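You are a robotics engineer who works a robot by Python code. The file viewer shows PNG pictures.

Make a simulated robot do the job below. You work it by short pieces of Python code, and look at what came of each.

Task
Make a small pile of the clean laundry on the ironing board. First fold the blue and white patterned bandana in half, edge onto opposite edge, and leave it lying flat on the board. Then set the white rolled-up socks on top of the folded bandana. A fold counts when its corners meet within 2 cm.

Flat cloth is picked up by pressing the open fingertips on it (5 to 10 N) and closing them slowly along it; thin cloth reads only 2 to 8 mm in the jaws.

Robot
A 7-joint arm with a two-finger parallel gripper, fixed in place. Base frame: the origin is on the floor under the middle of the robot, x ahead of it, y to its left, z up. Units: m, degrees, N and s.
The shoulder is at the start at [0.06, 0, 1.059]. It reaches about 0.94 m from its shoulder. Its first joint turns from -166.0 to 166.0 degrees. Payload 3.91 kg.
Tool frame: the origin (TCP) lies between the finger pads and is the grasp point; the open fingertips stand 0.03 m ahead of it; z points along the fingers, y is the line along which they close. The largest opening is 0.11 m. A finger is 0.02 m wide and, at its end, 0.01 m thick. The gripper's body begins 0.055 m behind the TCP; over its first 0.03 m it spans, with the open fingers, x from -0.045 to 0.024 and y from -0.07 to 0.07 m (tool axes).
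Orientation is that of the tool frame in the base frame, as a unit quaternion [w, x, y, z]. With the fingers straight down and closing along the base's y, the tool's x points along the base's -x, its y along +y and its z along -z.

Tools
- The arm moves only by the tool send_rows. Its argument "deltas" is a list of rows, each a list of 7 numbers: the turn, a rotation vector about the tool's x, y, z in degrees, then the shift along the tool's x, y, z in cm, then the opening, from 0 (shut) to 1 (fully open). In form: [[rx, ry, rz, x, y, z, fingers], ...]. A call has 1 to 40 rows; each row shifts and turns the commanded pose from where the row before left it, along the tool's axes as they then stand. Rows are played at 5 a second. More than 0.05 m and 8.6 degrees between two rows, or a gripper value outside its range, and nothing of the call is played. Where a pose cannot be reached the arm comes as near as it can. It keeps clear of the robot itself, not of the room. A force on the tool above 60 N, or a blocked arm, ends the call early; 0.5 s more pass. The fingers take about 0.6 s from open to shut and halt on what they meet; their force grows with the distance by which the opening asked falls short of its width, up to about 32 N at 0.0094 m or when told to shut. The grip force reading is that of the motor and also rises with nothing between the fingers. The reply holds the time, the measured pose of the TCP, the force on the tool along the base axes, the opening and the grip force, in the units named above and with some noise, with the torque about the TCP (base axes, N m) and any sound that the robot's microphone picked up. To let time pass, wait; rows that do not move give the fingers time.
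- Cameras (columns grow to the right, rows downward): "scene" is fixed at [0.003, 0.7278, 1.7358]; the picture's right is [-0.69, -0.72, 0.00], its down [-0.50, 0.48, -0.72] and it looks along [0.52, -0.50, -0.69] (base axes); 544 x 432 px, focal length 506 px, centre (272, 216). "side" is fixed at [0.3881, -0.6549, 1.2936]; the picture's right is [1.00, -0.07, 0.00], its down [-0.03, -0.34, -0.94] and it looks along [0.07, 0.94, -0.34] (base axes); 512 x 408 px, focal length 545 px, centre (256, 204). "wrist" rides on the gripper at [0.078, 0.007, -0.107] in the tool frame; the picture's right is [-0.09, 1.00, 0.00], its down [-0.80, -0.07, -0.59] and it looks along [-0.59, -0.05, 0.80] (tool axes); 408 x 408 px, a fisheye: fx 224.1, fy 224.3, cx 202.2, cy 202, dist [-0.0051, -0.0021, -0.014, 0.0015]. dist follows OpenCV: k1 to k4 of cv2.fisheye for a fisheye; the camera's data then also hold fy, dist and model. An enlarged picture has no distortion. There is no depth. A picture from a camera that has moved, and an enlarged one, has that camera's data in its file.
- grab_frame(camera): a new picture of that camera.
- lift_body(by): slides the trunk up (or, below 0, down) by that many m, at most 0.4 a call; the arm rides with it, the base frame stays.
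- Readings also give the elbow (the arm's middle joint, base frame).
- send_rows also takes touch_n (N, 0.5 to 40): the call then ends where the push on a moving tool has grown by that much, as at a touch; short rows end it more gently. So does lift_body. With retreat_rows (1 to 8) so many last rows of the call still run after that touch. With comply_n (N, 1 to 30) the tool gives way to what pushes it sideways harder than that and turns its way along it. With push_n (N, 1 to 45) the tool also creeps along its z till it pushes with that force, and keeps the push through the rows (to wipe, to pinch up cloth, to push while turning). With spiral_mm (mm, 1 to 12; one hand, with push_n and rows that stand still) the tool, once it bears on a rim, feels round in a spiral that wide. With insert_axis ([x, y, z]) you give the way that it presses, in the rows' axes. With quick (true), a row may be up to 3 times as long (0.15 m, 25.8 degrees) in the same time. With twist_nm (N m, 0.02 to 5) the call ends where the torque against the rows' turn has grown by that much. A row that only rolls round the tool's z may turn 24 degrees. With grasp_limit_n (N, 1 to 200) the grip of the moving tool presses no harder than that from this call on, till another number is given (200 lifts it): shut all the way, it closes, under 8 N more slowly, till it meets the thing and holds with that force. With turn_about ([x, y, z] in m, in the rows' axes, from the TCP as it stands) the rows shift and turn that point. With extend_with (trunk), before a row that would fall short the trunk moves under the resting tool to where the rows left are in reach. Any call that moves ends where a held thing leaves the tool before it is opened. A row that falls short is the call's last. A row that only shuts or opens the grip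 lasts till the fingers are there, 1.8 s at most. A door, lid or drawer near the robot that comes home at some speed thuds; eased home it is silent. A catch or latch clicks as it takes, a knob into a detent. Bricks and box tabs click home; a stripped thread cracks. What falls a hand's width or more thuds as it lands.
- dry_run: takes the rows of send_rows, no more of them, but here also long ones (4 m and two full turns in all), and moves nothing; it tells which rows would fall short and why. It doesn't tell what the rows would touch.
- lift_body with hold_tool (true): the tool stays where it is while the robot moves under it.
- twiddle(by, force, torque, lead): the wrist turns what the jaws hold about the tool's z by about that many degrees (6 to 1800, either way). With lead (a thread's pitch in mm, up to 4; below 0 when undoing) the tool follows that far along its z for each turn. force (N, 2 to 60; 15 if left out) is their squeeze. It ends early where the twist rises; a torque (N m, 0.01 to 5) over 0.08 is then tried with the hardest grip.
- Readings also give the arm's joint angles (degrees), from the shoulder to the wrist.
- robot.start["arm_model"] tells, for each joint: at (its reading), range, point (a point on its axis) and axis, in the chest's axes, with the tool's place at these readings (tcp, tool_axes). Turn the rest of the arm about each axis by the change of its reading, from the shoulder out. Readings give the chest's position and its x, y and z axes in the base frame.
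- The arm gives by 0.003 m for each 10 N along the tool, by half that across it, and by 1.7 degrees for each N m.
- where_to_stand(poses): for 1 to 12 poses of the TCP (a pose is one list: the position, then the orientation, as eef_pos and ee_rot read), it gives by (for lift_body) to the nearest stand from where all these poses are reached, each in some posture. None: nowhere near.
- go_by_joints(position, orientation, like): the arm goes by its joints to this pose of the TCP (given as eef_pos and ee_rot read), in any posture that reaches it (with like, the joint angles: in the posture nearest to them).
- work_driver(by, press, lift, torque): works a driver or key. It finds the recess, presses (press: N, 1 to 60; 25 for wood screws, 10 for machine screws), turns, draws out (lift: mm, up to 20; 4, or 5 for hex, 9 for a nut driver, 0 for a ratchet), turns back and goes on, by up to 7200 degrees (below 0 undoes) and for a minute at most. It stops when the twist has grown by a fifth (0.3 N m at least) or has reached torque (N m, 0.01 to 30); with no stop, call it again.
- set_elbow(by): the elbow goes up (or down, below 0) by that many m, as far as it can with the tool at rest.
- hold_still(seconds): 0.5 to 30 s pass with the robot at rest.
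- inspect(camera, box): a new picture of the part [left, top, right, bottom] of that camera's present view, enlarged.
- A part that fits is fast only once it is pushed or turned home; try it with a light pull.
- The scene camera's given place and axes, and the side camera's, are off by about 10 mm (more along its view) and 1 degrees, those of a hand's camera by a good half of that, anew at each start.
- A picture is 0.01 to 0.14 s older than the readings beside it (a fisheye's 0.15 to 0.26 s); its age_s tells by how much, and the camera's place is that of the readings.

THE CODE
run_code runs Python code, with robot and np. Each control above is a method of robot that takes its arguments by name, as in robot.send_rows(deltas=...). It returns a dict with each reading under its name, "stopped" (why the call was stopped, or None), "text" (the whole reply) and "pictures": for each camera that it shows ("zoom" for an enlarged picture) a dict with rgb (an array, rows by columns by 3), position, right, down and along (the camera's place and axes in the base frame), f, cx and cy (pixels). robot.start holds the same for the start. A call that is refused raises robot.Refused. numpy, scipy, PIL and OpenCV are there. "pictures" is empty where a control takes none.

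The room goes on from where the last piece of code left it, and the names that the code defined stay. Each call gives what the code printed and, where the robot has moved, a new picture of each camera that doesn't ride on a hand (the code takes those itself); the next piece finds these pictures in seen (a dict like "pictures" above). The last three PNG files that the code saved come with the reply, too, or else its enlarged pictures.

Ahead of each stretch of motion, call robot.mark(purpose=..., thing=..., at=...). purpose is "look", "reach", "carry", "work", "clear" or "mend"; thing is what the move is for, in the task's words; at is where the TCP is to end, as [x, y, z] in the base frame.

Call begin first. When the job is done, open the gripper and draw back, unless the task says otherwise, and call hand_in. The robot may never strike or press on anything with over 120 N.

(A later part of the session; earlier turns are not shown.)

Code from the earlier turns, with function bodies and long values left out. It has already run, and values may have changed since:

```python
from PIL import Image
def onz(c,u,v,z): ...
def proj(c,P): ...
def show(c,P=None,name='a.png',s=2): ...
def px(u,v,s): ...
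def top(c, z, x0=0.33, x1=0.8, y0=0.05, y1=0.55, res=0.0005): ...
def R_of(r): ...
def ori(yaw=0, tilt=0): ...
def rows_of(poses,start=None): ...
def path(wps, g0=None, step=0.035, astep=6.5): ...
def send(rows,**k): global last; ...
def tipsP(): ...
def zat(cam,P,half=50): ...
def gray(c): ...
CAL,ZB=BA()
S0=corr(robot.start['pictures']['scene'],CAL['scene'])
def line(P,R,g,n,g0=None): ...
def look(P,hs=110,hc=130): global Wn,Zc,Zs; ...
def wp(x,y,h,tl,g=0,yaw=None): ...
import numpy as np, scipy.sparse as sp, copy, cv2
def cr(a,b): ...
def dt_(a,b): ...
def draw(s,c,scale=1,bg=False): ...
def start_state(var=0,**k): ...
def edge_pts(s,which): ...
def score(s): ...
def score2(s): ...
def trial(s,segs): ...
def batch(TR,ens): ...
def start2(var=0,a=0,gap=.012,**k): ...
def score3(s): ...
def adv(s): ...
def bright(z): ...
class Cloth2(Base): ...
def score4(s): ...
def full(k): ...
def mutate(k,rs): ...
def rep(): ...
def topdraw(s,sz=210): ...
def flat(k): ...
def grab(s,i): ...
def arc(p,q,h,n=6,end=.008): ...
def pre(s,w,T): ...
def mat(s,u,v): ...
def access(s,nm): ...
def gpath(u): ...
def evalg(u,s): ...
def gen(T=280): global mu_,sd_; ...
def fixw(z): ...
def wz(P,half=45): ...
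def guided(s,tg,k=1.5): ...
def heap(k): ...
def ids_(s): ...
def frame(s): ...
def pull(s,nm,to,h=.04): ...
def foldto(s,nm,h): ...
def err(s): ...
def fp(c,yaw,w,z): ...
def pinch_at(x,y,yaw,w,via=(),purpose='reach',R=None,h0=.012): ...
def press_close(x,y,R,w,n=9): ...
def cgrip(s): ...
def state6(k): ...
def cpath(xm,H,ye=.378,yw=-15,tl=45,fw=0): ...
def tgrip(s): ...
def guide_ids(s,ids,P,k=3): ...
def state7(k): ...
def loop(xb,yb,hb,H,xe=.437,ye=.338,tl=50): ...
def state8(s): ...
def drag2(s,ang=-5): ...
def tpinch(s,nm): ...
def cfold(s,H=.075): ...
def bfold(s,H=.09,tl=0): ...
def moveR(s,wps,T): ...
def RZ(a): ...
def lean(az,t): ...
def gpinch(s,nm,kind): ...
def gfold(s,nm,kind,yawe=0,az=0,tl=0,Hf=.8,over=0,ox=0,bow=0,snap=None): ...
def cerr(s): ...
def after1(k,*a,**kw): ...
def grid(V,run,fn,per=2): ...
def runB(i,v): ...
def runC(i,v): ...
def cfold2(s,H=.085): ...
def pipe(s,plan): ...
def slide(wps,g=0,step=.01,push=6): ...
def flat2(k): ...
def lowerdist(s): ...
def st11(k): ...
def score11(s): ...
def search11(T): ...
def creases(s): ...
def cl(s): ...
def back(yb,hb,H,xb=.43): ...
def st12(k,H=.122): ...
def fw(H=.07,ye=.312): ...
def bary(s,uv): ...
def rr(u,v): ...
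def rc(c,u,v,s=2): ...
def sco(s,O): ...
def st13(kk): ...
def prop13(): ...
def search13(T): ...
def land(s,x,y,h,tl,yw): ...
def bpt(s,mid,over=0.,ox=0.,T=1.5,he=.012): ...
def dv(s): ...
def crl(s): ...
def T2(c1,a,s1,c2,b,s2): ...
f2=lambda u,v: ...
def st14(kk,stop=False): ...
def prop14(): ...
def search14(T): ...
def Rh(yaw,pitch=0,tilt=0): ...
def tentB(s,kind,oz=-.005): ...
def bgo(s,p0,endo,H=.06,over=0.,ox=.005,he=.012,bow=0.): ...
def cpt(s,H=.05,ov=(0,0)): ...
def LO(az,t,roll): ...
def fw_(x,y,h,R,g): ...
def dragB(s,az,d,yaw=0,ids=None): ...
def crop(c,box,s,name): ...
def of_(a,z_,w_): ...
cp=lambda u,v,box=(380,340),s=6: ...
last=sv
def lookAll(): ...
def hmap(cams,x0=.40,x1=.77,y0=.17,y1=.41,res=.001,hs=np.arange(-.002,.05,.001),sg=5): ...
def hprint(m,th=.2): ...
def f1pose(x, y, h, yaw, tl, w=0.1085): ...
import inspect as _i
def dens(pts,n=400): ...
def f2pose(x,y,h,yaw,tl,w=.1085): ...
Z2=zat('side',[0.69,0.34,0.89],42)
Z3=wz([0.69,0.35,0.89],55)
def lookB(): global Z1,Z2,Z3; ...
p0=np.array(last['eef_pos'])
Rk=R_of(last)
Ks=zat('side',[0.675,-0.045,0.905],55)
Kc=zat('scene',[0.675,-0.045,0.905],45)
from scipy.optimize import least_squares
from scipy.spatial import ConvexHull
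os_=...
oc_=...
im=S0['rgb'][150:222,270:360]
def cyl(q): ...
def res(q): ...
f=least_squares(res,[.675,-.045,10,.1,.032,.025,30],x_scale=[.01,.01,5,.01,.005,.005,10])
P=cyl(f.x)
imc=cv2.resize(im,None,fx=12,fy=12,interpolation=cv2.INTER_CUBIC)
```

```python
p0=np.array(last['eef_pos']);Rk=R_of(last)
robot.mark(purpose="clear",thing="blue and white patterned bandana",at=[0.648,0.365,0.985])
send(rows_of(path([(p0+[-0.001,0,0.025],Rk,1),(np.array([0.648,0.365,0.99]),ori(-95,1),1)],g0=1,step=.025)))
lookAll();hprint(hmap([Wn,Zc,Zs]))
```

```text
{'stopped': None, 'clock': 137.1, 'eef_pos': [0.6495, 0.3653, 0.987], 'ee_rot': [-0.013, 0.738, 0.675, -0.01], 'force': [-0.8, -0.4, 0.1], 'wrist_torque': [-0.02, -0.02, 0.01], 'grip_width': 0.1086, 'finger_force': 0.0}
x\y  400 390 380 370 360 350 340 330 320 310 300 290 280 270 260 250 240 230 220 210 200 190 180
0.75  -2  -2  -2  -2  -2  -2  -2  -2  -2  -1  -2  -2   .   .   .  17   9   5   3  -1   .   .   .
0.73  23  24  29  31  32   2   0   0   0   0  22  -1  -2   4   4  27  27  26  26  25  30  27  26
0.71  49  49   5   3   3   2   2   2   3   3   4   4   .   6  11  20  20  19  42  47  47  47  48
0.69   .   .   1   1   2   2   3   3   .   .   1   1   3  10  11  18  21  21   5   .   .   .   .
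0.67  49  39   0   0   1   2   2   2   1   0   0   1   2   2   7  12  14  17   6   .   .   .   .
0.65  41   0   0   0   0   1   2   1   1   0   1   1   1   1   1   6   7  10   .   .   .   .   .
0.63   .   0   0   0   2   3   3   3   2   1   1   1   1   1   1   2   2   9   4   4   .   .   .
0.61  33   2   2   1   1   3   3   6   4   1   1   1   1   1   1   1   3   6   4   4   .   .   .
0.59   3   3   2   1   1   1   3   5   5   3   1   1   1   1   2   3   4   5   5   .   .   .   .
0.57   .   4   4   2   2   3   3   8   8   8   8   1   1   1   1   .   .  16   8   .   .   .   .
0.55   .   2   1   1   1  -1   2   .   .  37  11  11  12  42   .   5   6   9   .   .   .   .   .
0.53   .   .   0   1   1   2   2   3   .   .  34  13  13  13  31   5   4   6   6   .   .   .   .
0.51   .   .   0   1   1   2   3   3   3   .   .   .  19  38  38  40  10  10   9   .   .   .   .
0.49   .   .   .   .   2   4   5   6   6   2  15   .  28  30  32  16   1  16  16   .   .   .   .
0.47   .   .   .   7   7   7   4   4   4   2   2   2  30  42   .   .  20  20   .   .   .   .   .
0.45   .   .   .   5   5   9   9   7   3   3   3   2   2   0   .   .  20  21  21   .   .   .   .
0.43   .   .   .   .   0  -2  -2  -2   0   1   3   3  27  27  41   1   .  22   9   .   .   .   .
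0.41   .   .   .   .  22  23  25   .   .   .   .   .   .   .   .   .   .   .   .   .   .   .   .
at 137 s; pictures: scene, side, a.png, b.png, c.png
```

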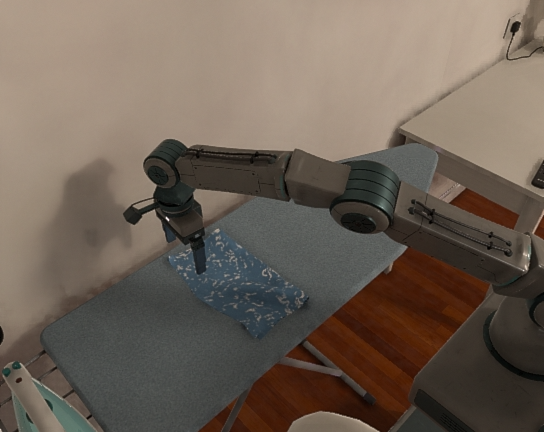

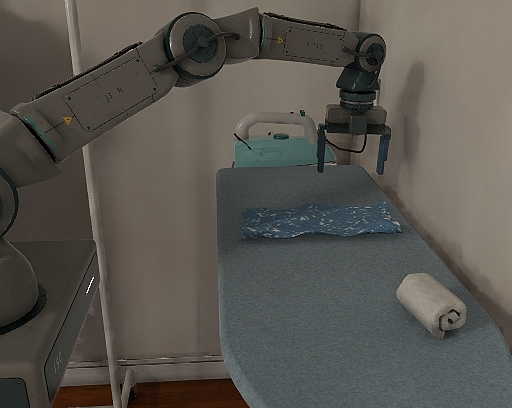

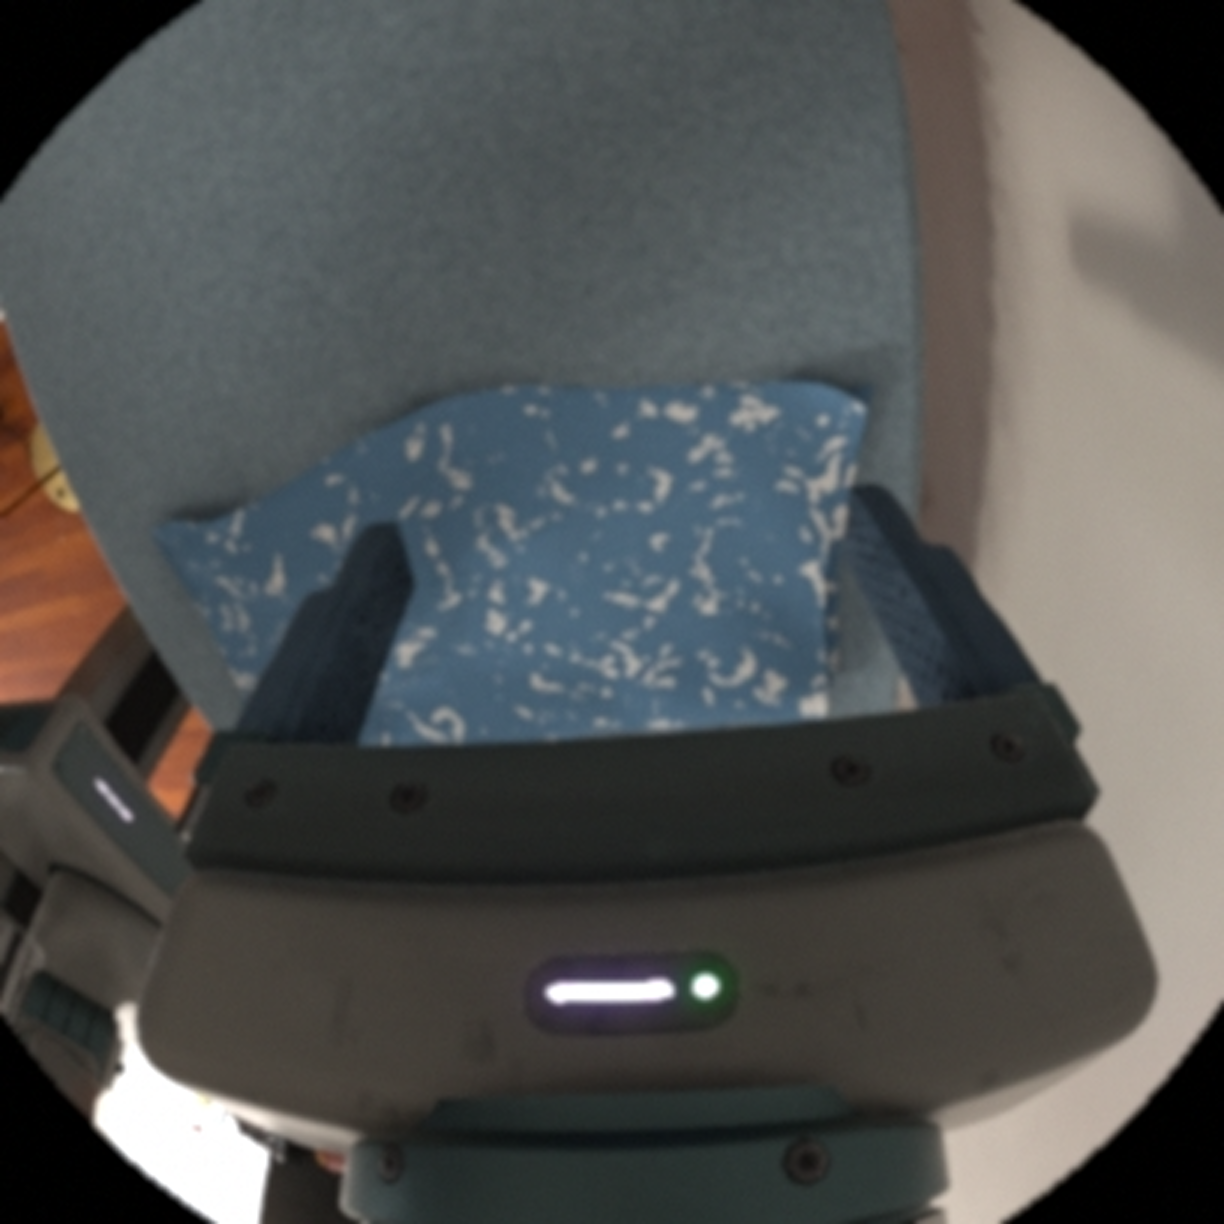

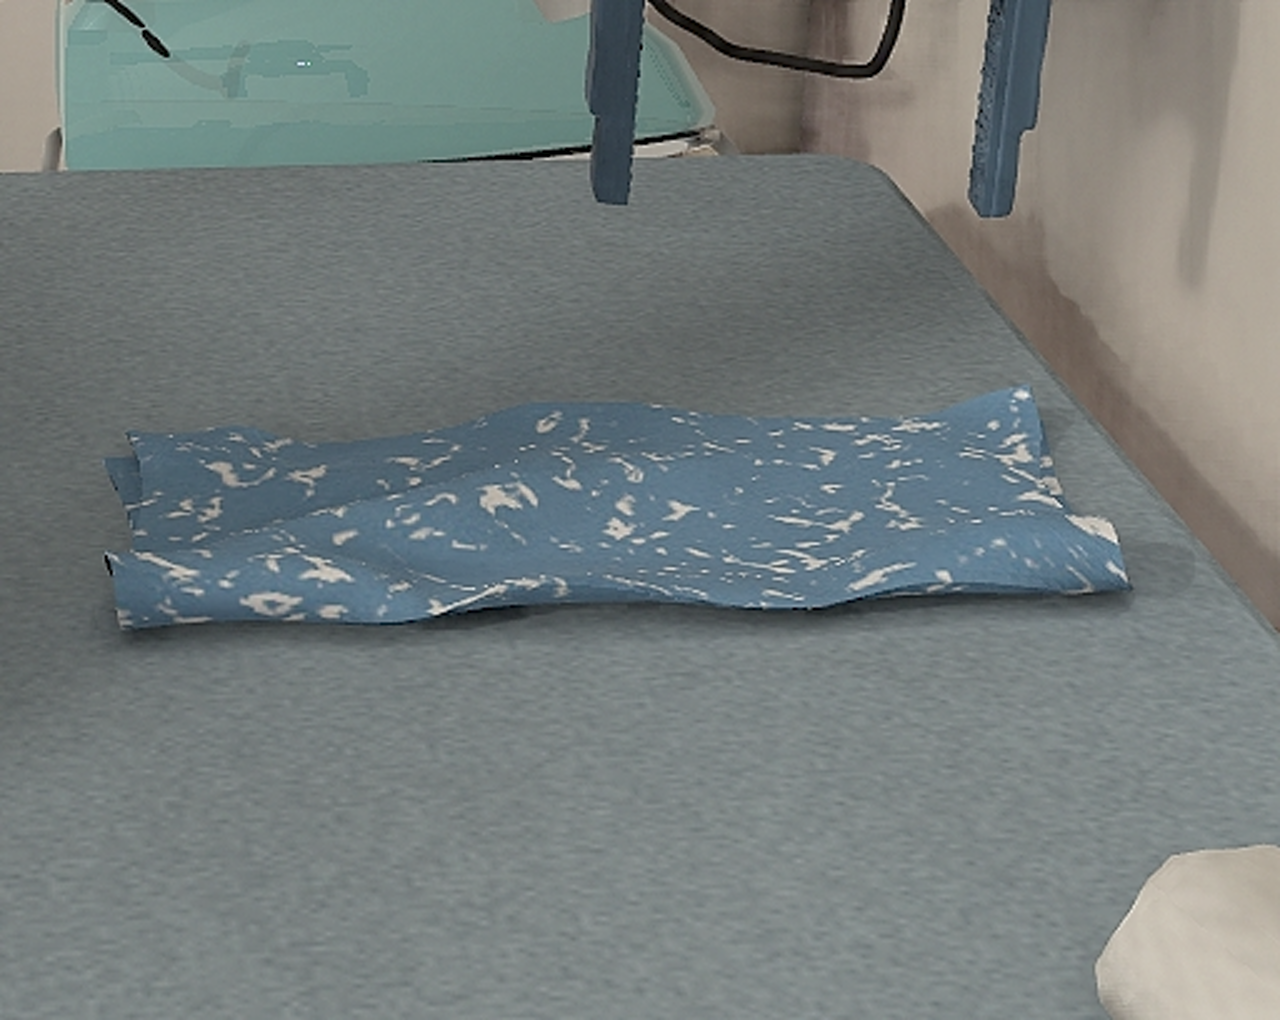

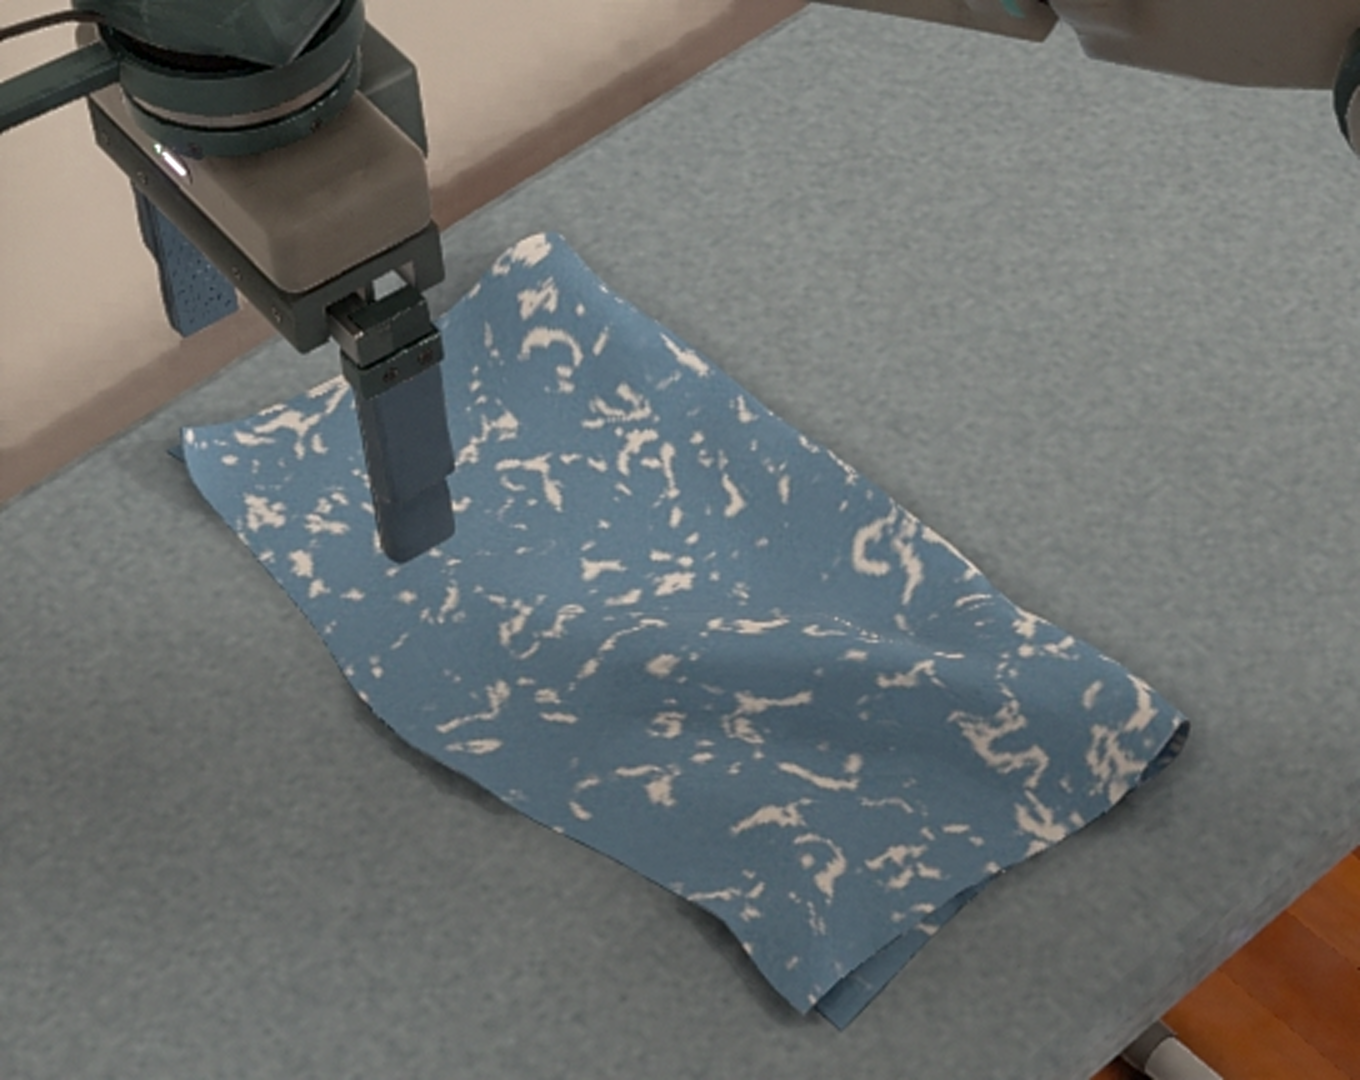

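```python
def four():
    global Q
    Q=[zat('scene',[0.73,0.366,0.885],20),zat('side',[0.73,0.366,0.885],20),zat('scene',[0.435,0.36,0.885],20),zat('side',[0.435,0.36,0.885],20)]
    im=np.zeros((864,1088,3),np.uint8)
    for i,c in enumerate(Q):
        a=bright(c)['rgb'];im[(i//2)*432:(i//2)*432+a.shape[0],(i%2)*544:(i%2)*544+a.shape[1]]=a
    Image.fromarray(im).save('a.png')
four()
Z3=wz([0.73,0.366,0.885],35);show(bright(Z3),None,'b.png',2.5)
Image.fromarray(top(Zc,ZB+.002,.39,.78,.17,.43,.0004)).save('c.png')
for n,a,b in [('D',(105,458),(840,1030)),('C',(127,432),(806,1014)),('B',(1029,383),(182,428))]:
    print(n,T2(Zs,a,2.5,Zc,b,2.5))
print('A',onz(Zc,*px(165,450,2.5),ZB))
```

```text
D (array([ 0.4293,  0.3575, -0.0001]), 0.0003)
C (array([0.4366, 0.3635, 0.0061]), 0.0004)
B (array([0.7286, 0.3651, 0.0139]), 0.0003)
A [0.736  0.3687 0.8791]
at 137 s; pictures: a.png, b.png, c.png
```

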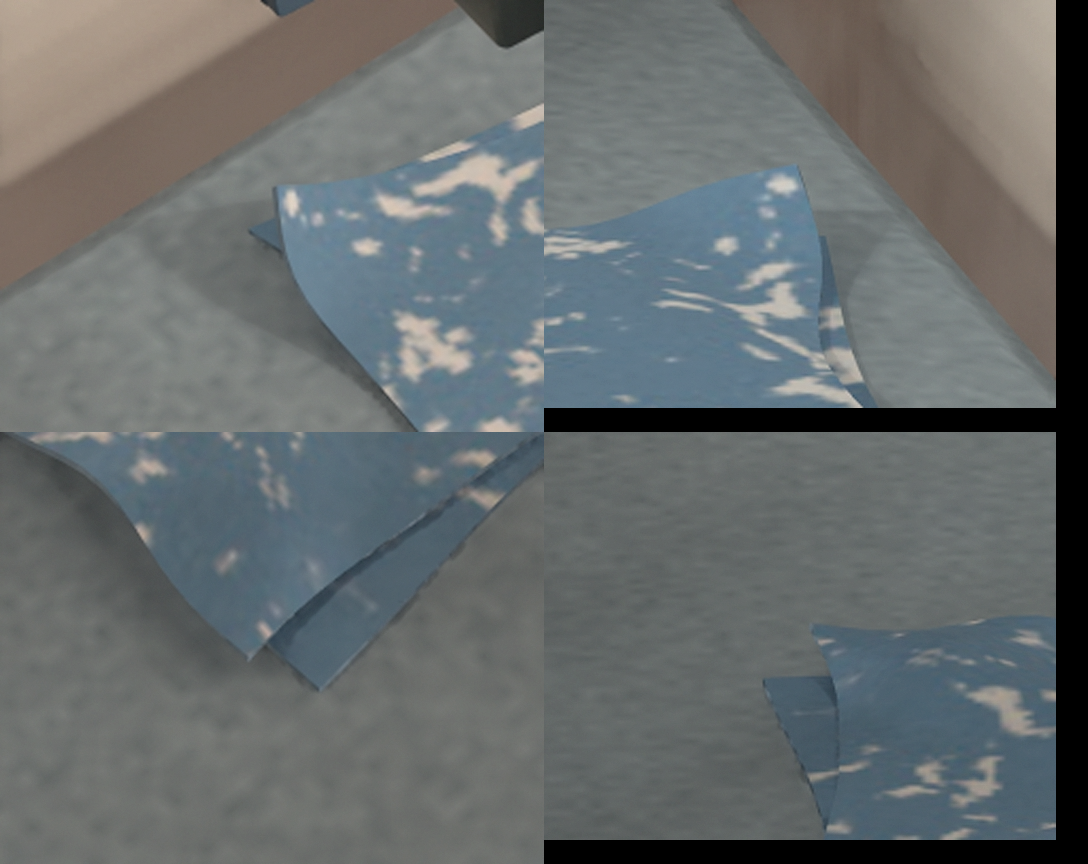

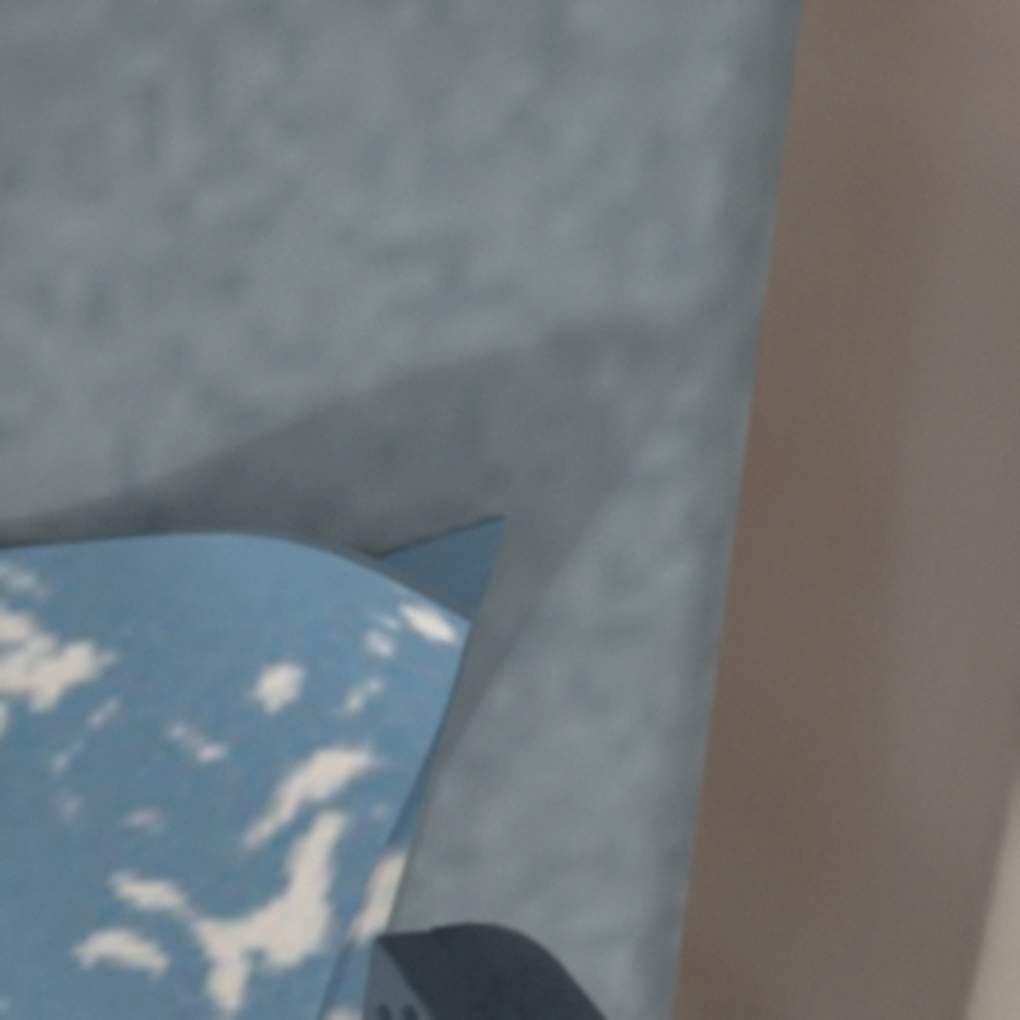

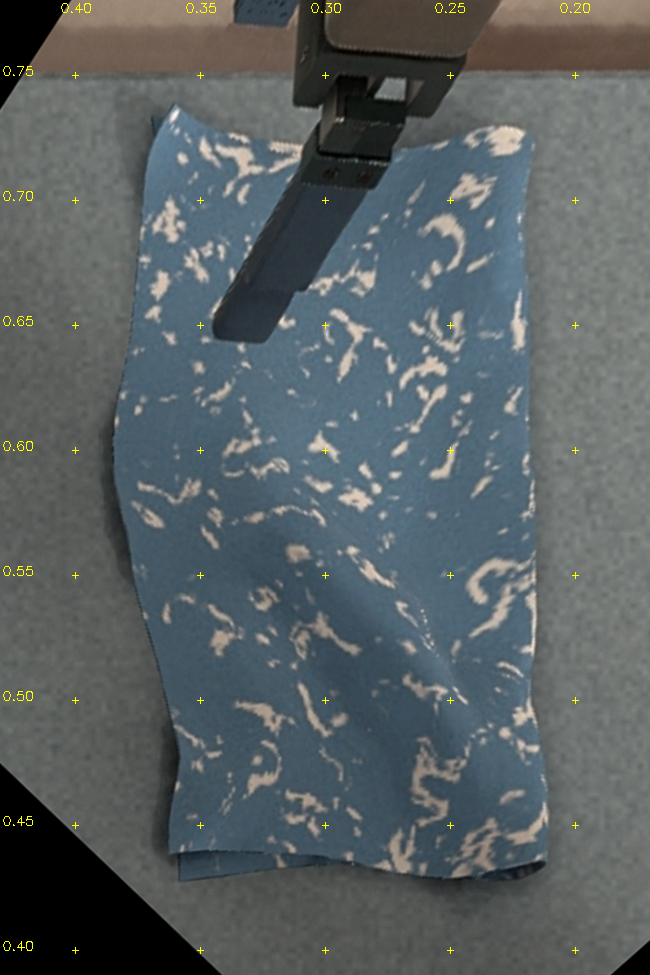

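```python
Q0=Q
print('B',T2(Q[0],(273,186),1,Q[1],(798-544,165),1),'A',T2(Q[0],(248,231),1,Q[1],(826-544,237),1))
print('C',T2(Q[0],(249,660-432),1,Q[1],(811-544,625-432),1),'D',T2(Q[0],(320,691-432),1,Q[1],(763-544,680-432),1))
import time;time.sleep(2.4)
four()
r=robot.grab_frame(camera='side');print(r.get('clock'))
```

```text
B (array([0.7292, 0.3652, 0.0131]), 0.0001) A (array([ 0.7359,  0.3682, -0.0011]), 0.0003)
C (array([0.7325, 0.37  , 0.0053]), 0.0014) D (array([ 0.7232,  0.3629, -0.001 ]), 0.001)
None
at 137 s; pictures: a.png
```

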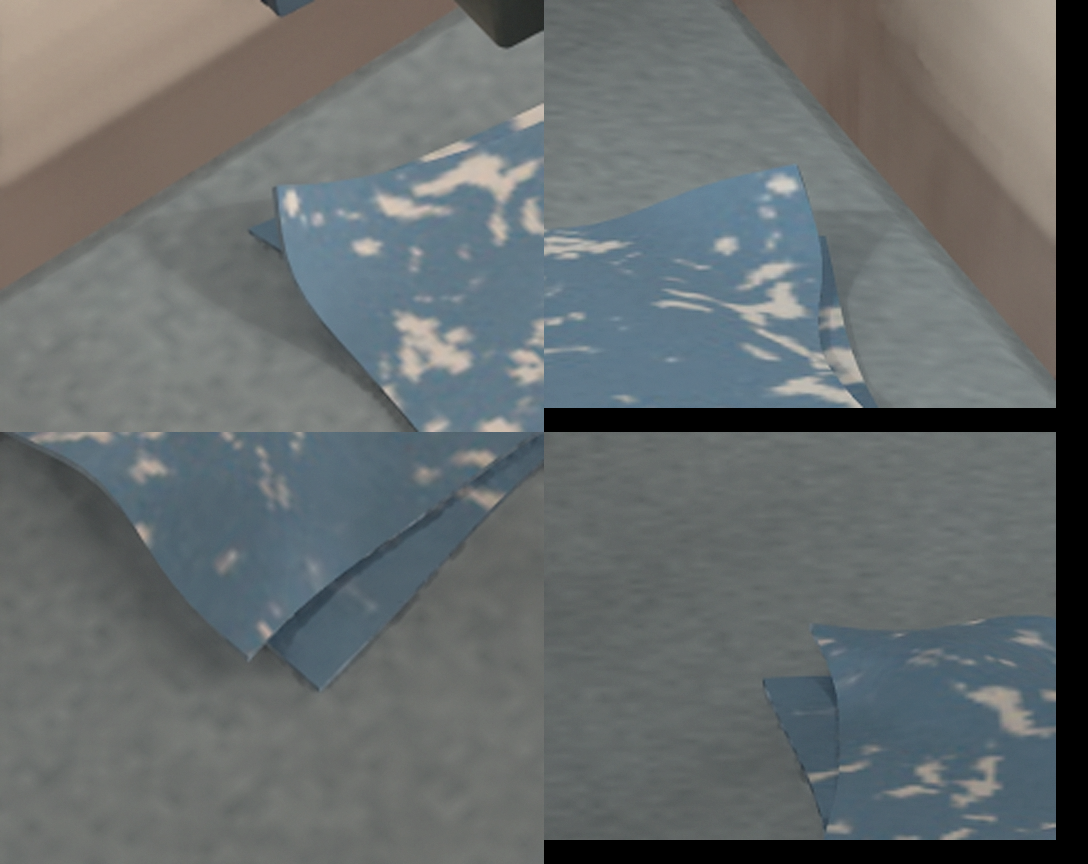

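```python
RS=ori(-77.2)
ws=[(np.array([0.652,0.15,1.005]),ori(-84),.92),(np.array([0.661,-0.025,0.985]),RS,.85),(np.array([0.6654,-0.0475,0.945]),RS,.85),(np.array([0.6654,-0.0475,0.917]),RS,.85)]
rows=rows_of(path(ws,g0=1,step=.038))
d=robot.dry_run(deltas=rows);print(d['text'],len(rows),max(np.linalg.norm(r[3:6]) for r in rows))
if 'every row is in reach' in d['text']:
    robot.mark(purpose="reach",thing="white rolled-up socks",at=[0.6654,-0.0475,0.917])
    send(rows)
    look([0.665,-0.047,0.93],70,60)
```

```text
every row is in reach 15 4.005993193396855
{'stopped': None, 'clock': 140.5, 'eef_pos': [0.6713, -0.0561, 0.9364], 'ee_rot': [0.028, 0.63, 0.775, 0.027], 'force': [0.0, -10.9, 32.4], 'wrist_torque': [0.33, -1.52, -0.51], 'grip_width': 0.0926, 'finger_force': 0.5}
at 141 s; pictures: scene, side, a.png, b.png, c.png
```

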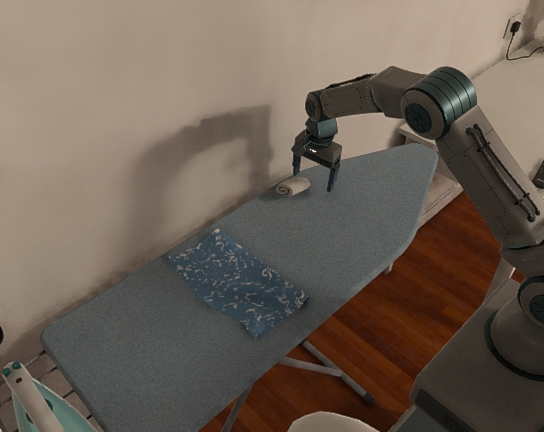

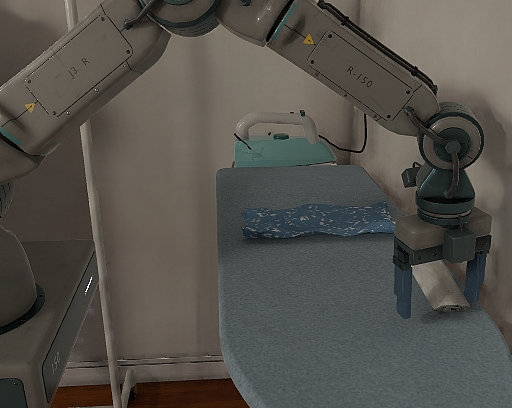

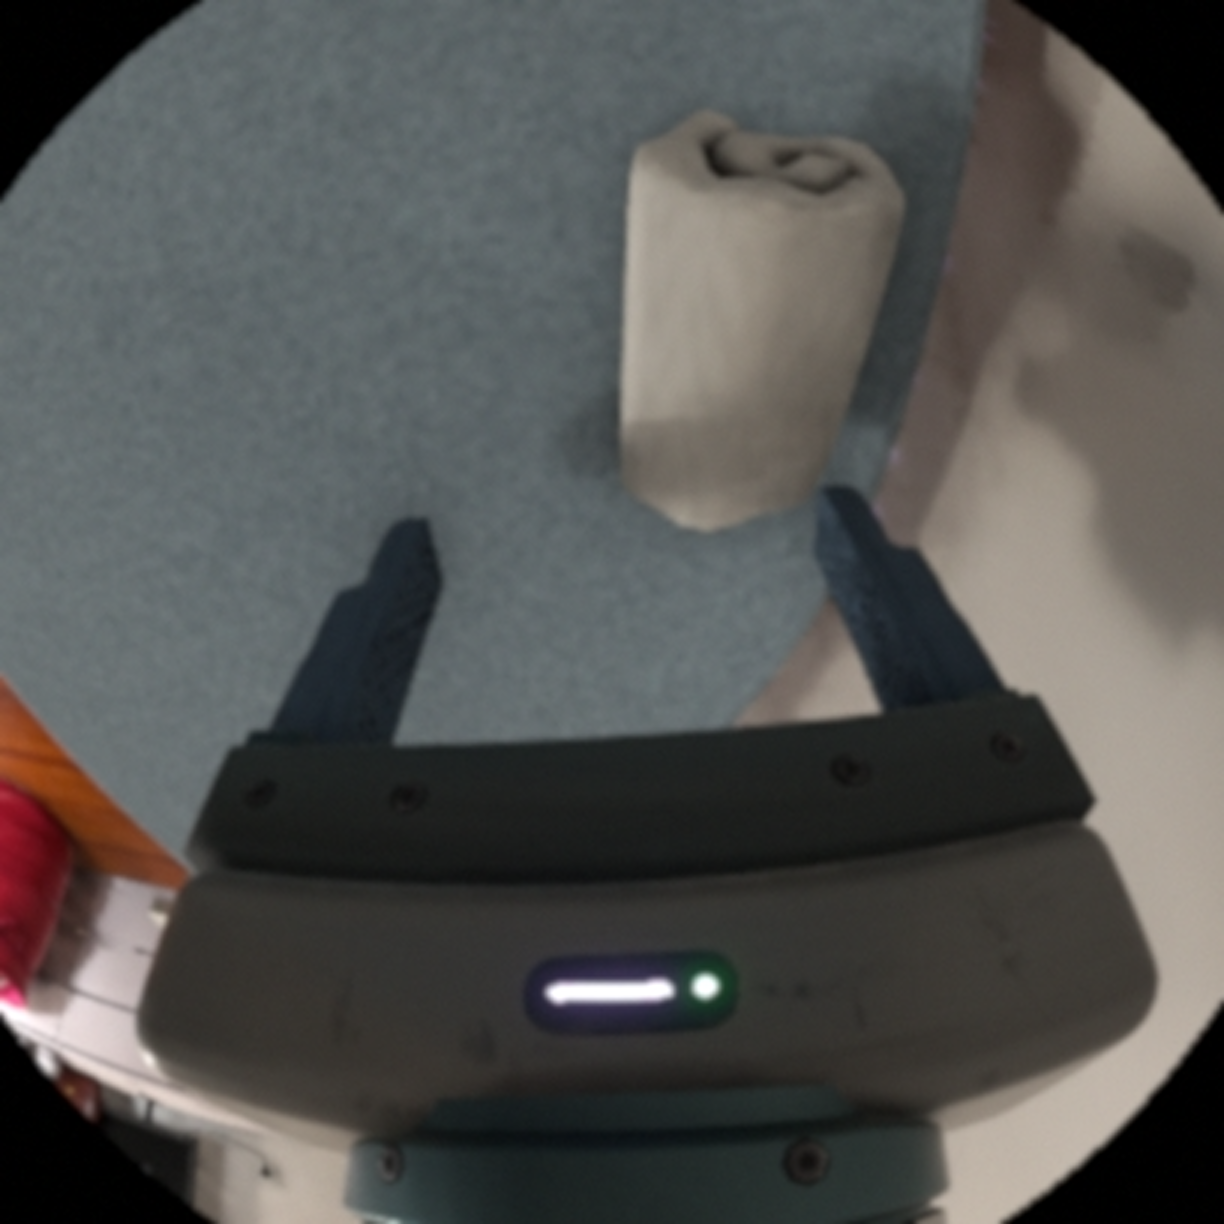

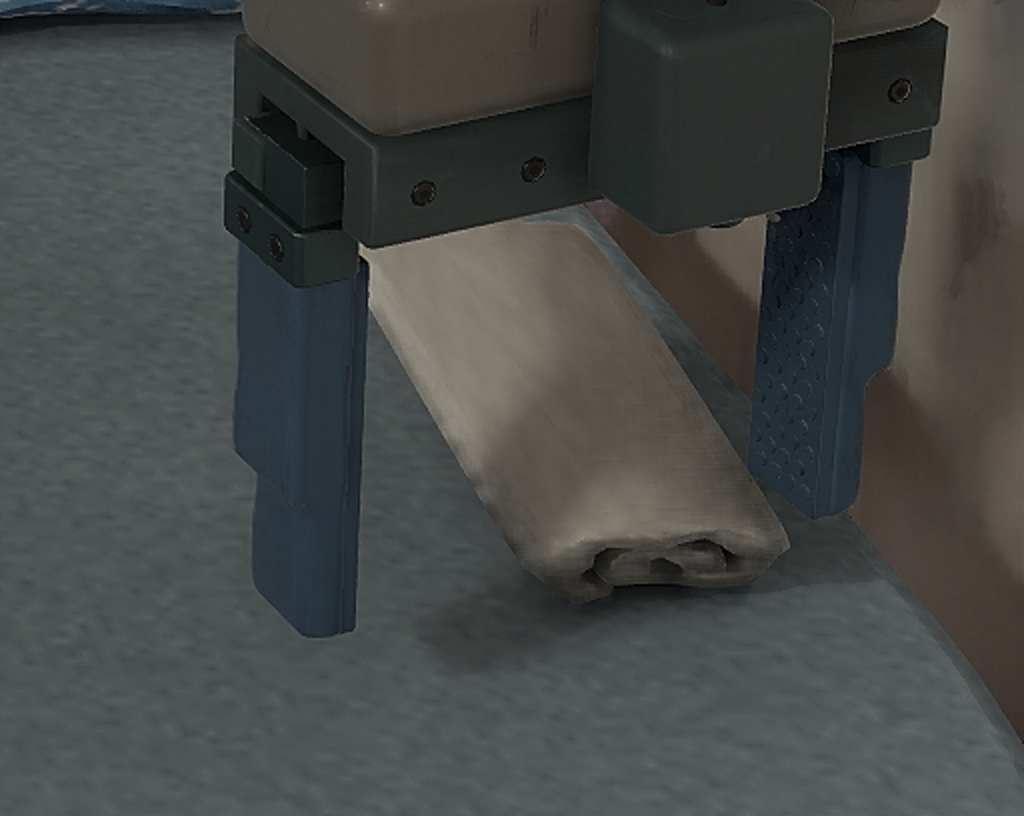

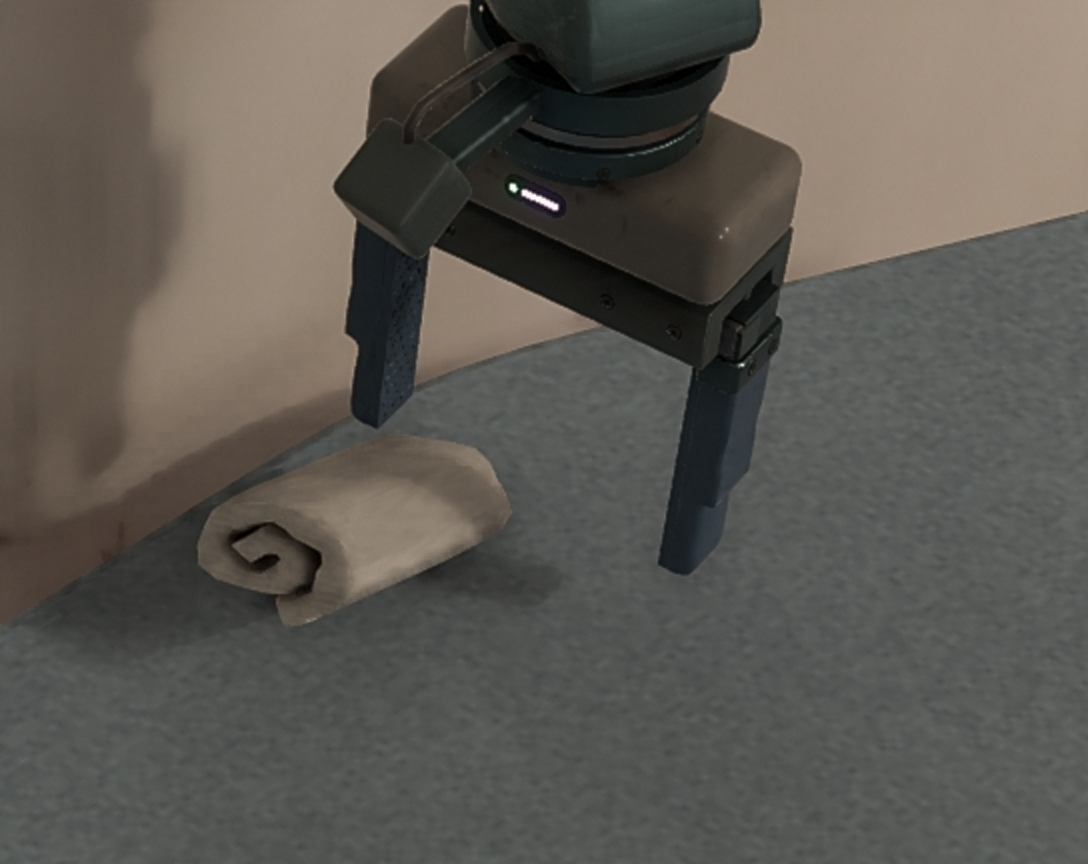

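```python
print(last['text']);print(np.round(tipsP(),4))
Ks=zat('side',[0.69,-0.03,0.905],60);show(bright(Ks),np.array(tipsP()),'a.png',2.5)
Kc=zat('scene',[0.69,-0.03,0.905],42);show(bright(Kc),np.array(tipsP()),'b.png',2.5)
Kw=wz([0.70,-0.015,0.90],95);show(bright(Kw),np.array(tipsP()),'c.png',2.5)
print(np.round(np.array(rows),2))
```

```text
clock: 140.5
eef_pos: [0.6713, -0.0561, 0.9364]
ee_rot: [0.028, 0.63, 0.775, 0.027]
force: [0.0, -10.9, 32.4]
wrist_torque: [0.33, -1.52, -0.51]
grip_width: 0.0926
finger_force: 0.5
joint angles: [-5.9, 45.2, -17.7, 80.6, 16.8, 52.6, 61.8]
elbow: [0.3523, 0.0186, 1.2998]
joints allow a turn about the tool's z of: [130.0, -280.0]
trunk travel left (down, up): [-0.504, 0.106]
chest position: [-0.0026, -0.0005, 1.059]
chest axes: [[1.0, -0.0028, 0.0025], [0.0028, 1.0, 0.0007], [-0.0025, -0.0007, 1.0]]
[[ 0.6207 -0.0772  0.9022]
 [ 0.6166 -0.0576  0.9021]
 [ 0.6305 -0.0751  0.903 ]
 [ 0.6264 -0.0556  0.9028]
 [ 0.7208 -0.0562  0.9102]
 [ 0.7168 -0.0367  0.91  ]
 [ 0.7306 -0.0542  0.9109]
 [ 0.7265 -0.0346  0.9107]]
[[-0.1  -0.02 -0.61 -1.19  0.1  -0.23  1.  ]
 [-0.2  -0.04 -1.23 -2.38  0.18 -0.4   0.99]
 [-0.31 -0.06 -1.84 -3.57  0.22 -0.48  0.97]
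 [-0.31 -0.06 -1.84 -3.57  0.12 -0.35  0.96]
 [-0.31 -0.06 -1.84 -3.57  0.02 -0.23  0.95]
 [-0.31 -0.06 -1.84 -3.57 -0.08 -0.13  0.93]
 [-0.31 -0.06 -1.84 -3.57 -0.19 -0.04  0.92]
 [-0.01 -0.   -1.39 -3.77 -0.29  0.07  0.91]
 [ 0.    0.   -1.38 -3.98 -0.36  0.23  0.89]
 [ 0.    0.   -1.38 -3.86 -0.4   0.4   0.88]
 [ 0.    0.   -1.38 -3.41 -0.38  0.58  0.86]
 [ 0.    0.   -1.29 -2.64 -0.28  0.78  0.85]
 [ 0.    0.    0.   -2.04 -0.06  3.14  0.85]
 [ 0.    0.    0.   -0.11  0.    2.36  0.85]
 [ 0.    0.    0.    0.    0.    1.24  0.85]]
at 141 s; pictures: a.png, b.png, c.png
```

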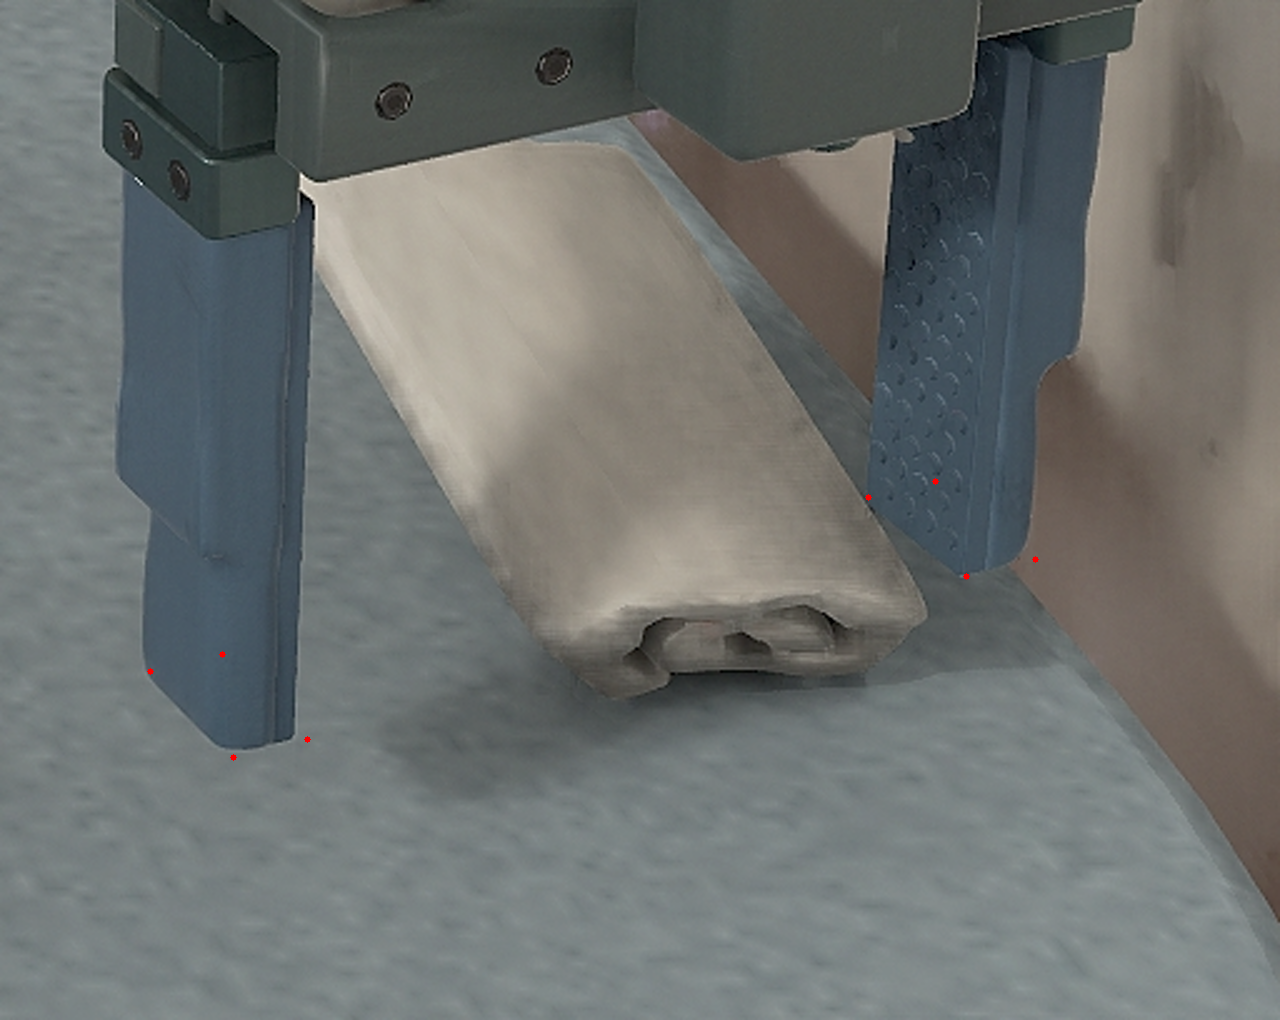

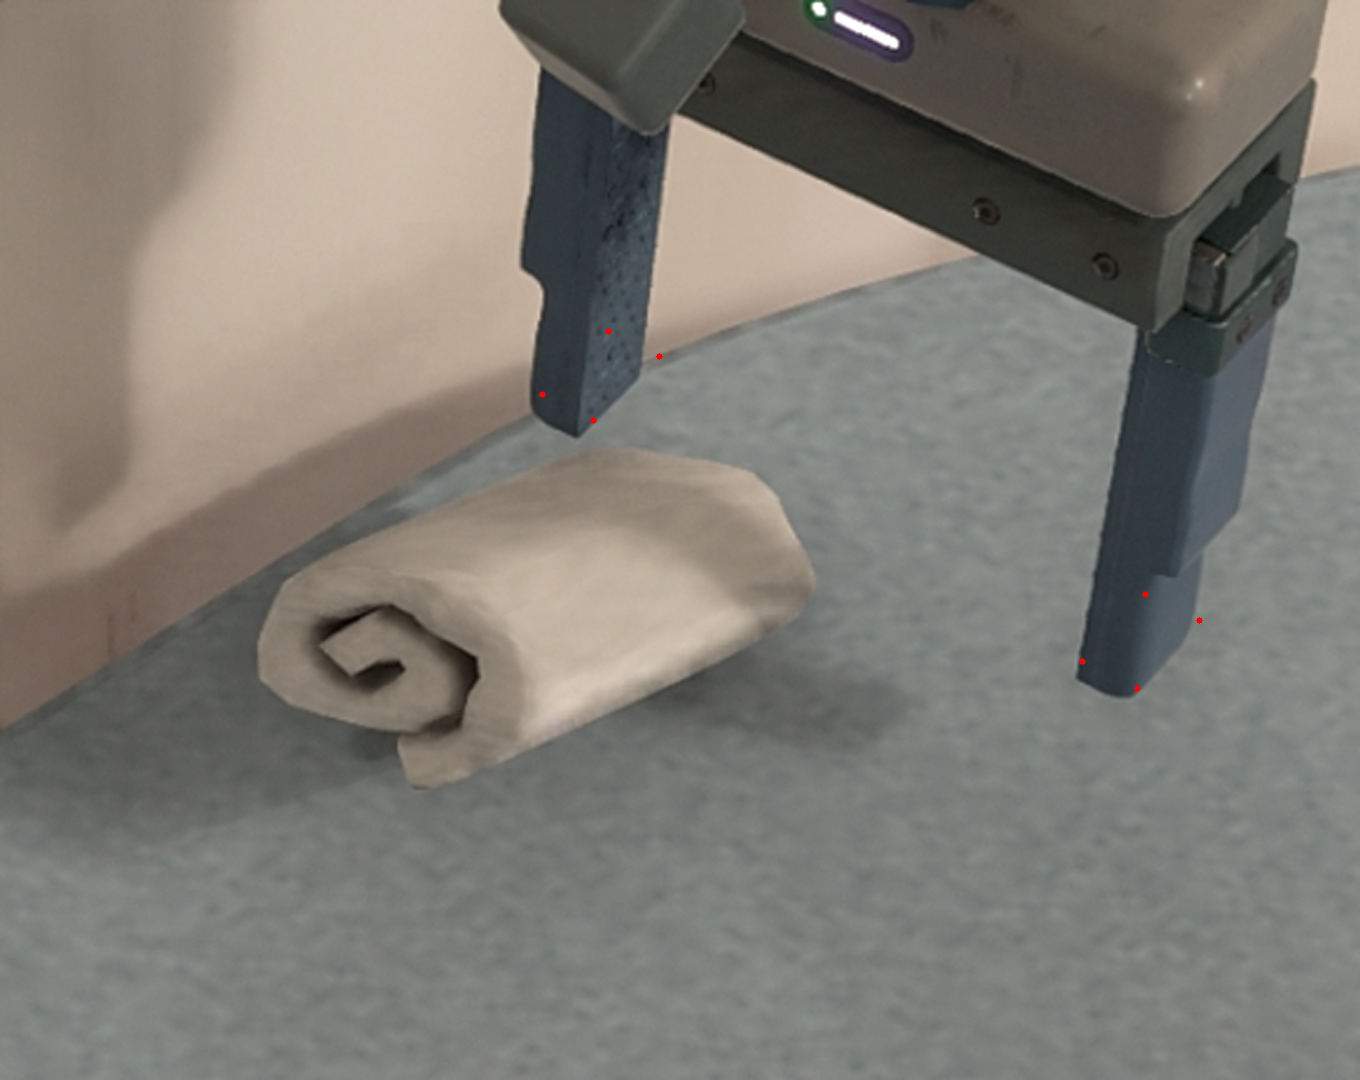

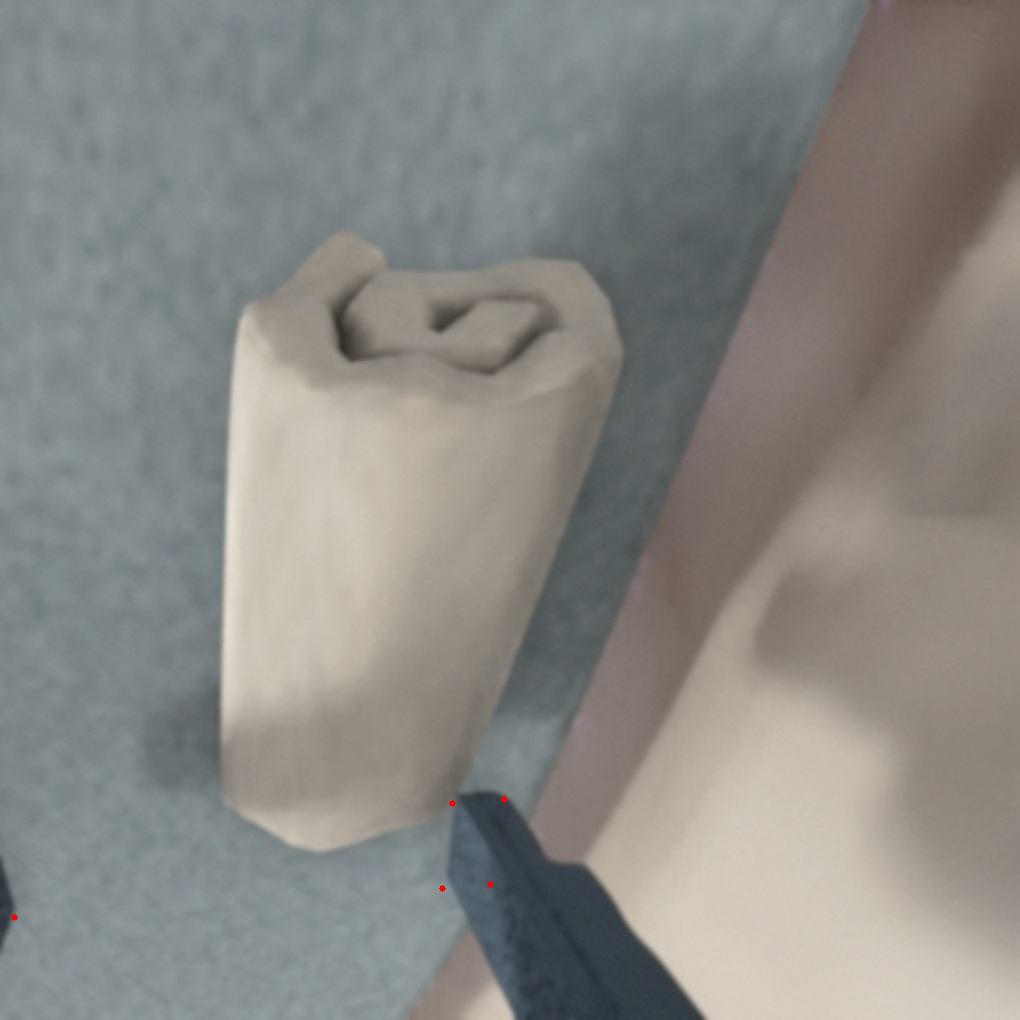

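```python
print([c.get('age_s') for c in(Ks,Kc,Kw)])
for n,a,b in [('tail',(413,788),(345,233)),('tail2',(398,740),(385,262)),('sp1',(478,665),(350,360)),('sp2',(385,603),(492,372)),('core',(403,665),(437,330)),('right',(260,680),(580,262))]:
    print(n,T2(Kc,a,2.5,Kw,b,2.5))
print('nearR',T2(Ks,(925,610),2.5,Kw,(452,808),2.5))
print('nearL',T2(Ks,(555,650),2.5,Kw,(225,800),2.5),T2(Kc,(815,580),2.5,Kw,(225,800),2.5))
print('nearTop',T2(Ks,(640,605),2.5,Kw,(315,850),2.5),T2(Kc,(762,478),2.5,Kw,(315,850),2.5))
print('farR',T2(Ks,(630,155),2.5,Kw,(620,350),2.5))
r=robot.grab_frame(camera='wrist');print({k:v for k,v in r.items() if k!='pictures'});print({k:v for k,v in r['pictures']['wrist'].items() if k!='rgb'})
for u,v in [(870,0),(740,310),(640,560),(535,820)]: print('edge',np.round(onz(Kw,*px(u,v,2.5),ZB-.003),3))
```

```text
[0.033, 0.019, 0.171]
tail (array([0.678 , 0.0427, 0.0241]), 0.0)
tail2 (array([0.6834, 0.0402, 0.0289]), 0.0004)
sp1 (array([0.6781, 0.0288, 0.041 ]), 0.0)
sp2 (array([0.697 , 0.0299, 0.0425]), 0.0004)
core (array([0.6899, 0.0334, 0.0364]), 0.0001)
right (array([0.7112, 0.0437, 0.0262]), 0.0002)
nearR (array([ 0.7233, -0.0438,  0.0182]), 0.0002)
nearL (array([ 0.6739, -0.0467,  0.0164]), 0.0004) (array([ 0.6743, -0.0459,  0.0175]), 0.0005)
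nearTop (array([ 0.6876, -0.0499,  0.026 ]), 0.0054) (array([ 0.6946, -0.0541,  0.0221]), 0.0003)
farR (array([0.7121, 0.0339, 0.0434]), 0.0001)
{'stopped': None, 'text': 'taken', 'taken': ''}
{'position': array([0.6552, 0.0217, 1.042 ]), 'right': array([0.9905, 0.1173, 0.0719]), 'down': array([ 0.0518, -0.8019,  0.5952]), 'along': array([ 0.1275, -0.5858, -0.8003]), 'f': 224.1, 'cx': 202.2, 'cy': 202.0, 'fy': 224.3, 'dist': array([-0.0051, -0.0021, -0.014 ,  0.0015]), 'model': 'fisheye', 'age_s': 0.171}
edge [0.755 0.081 0.876]
edge [0.755 0.045 0.876]
edge [0.756 0.005 0.876]
edge [ 0.757 -0.056  0.876]
at 141 s; pictures: none, as the robot has not moved
```

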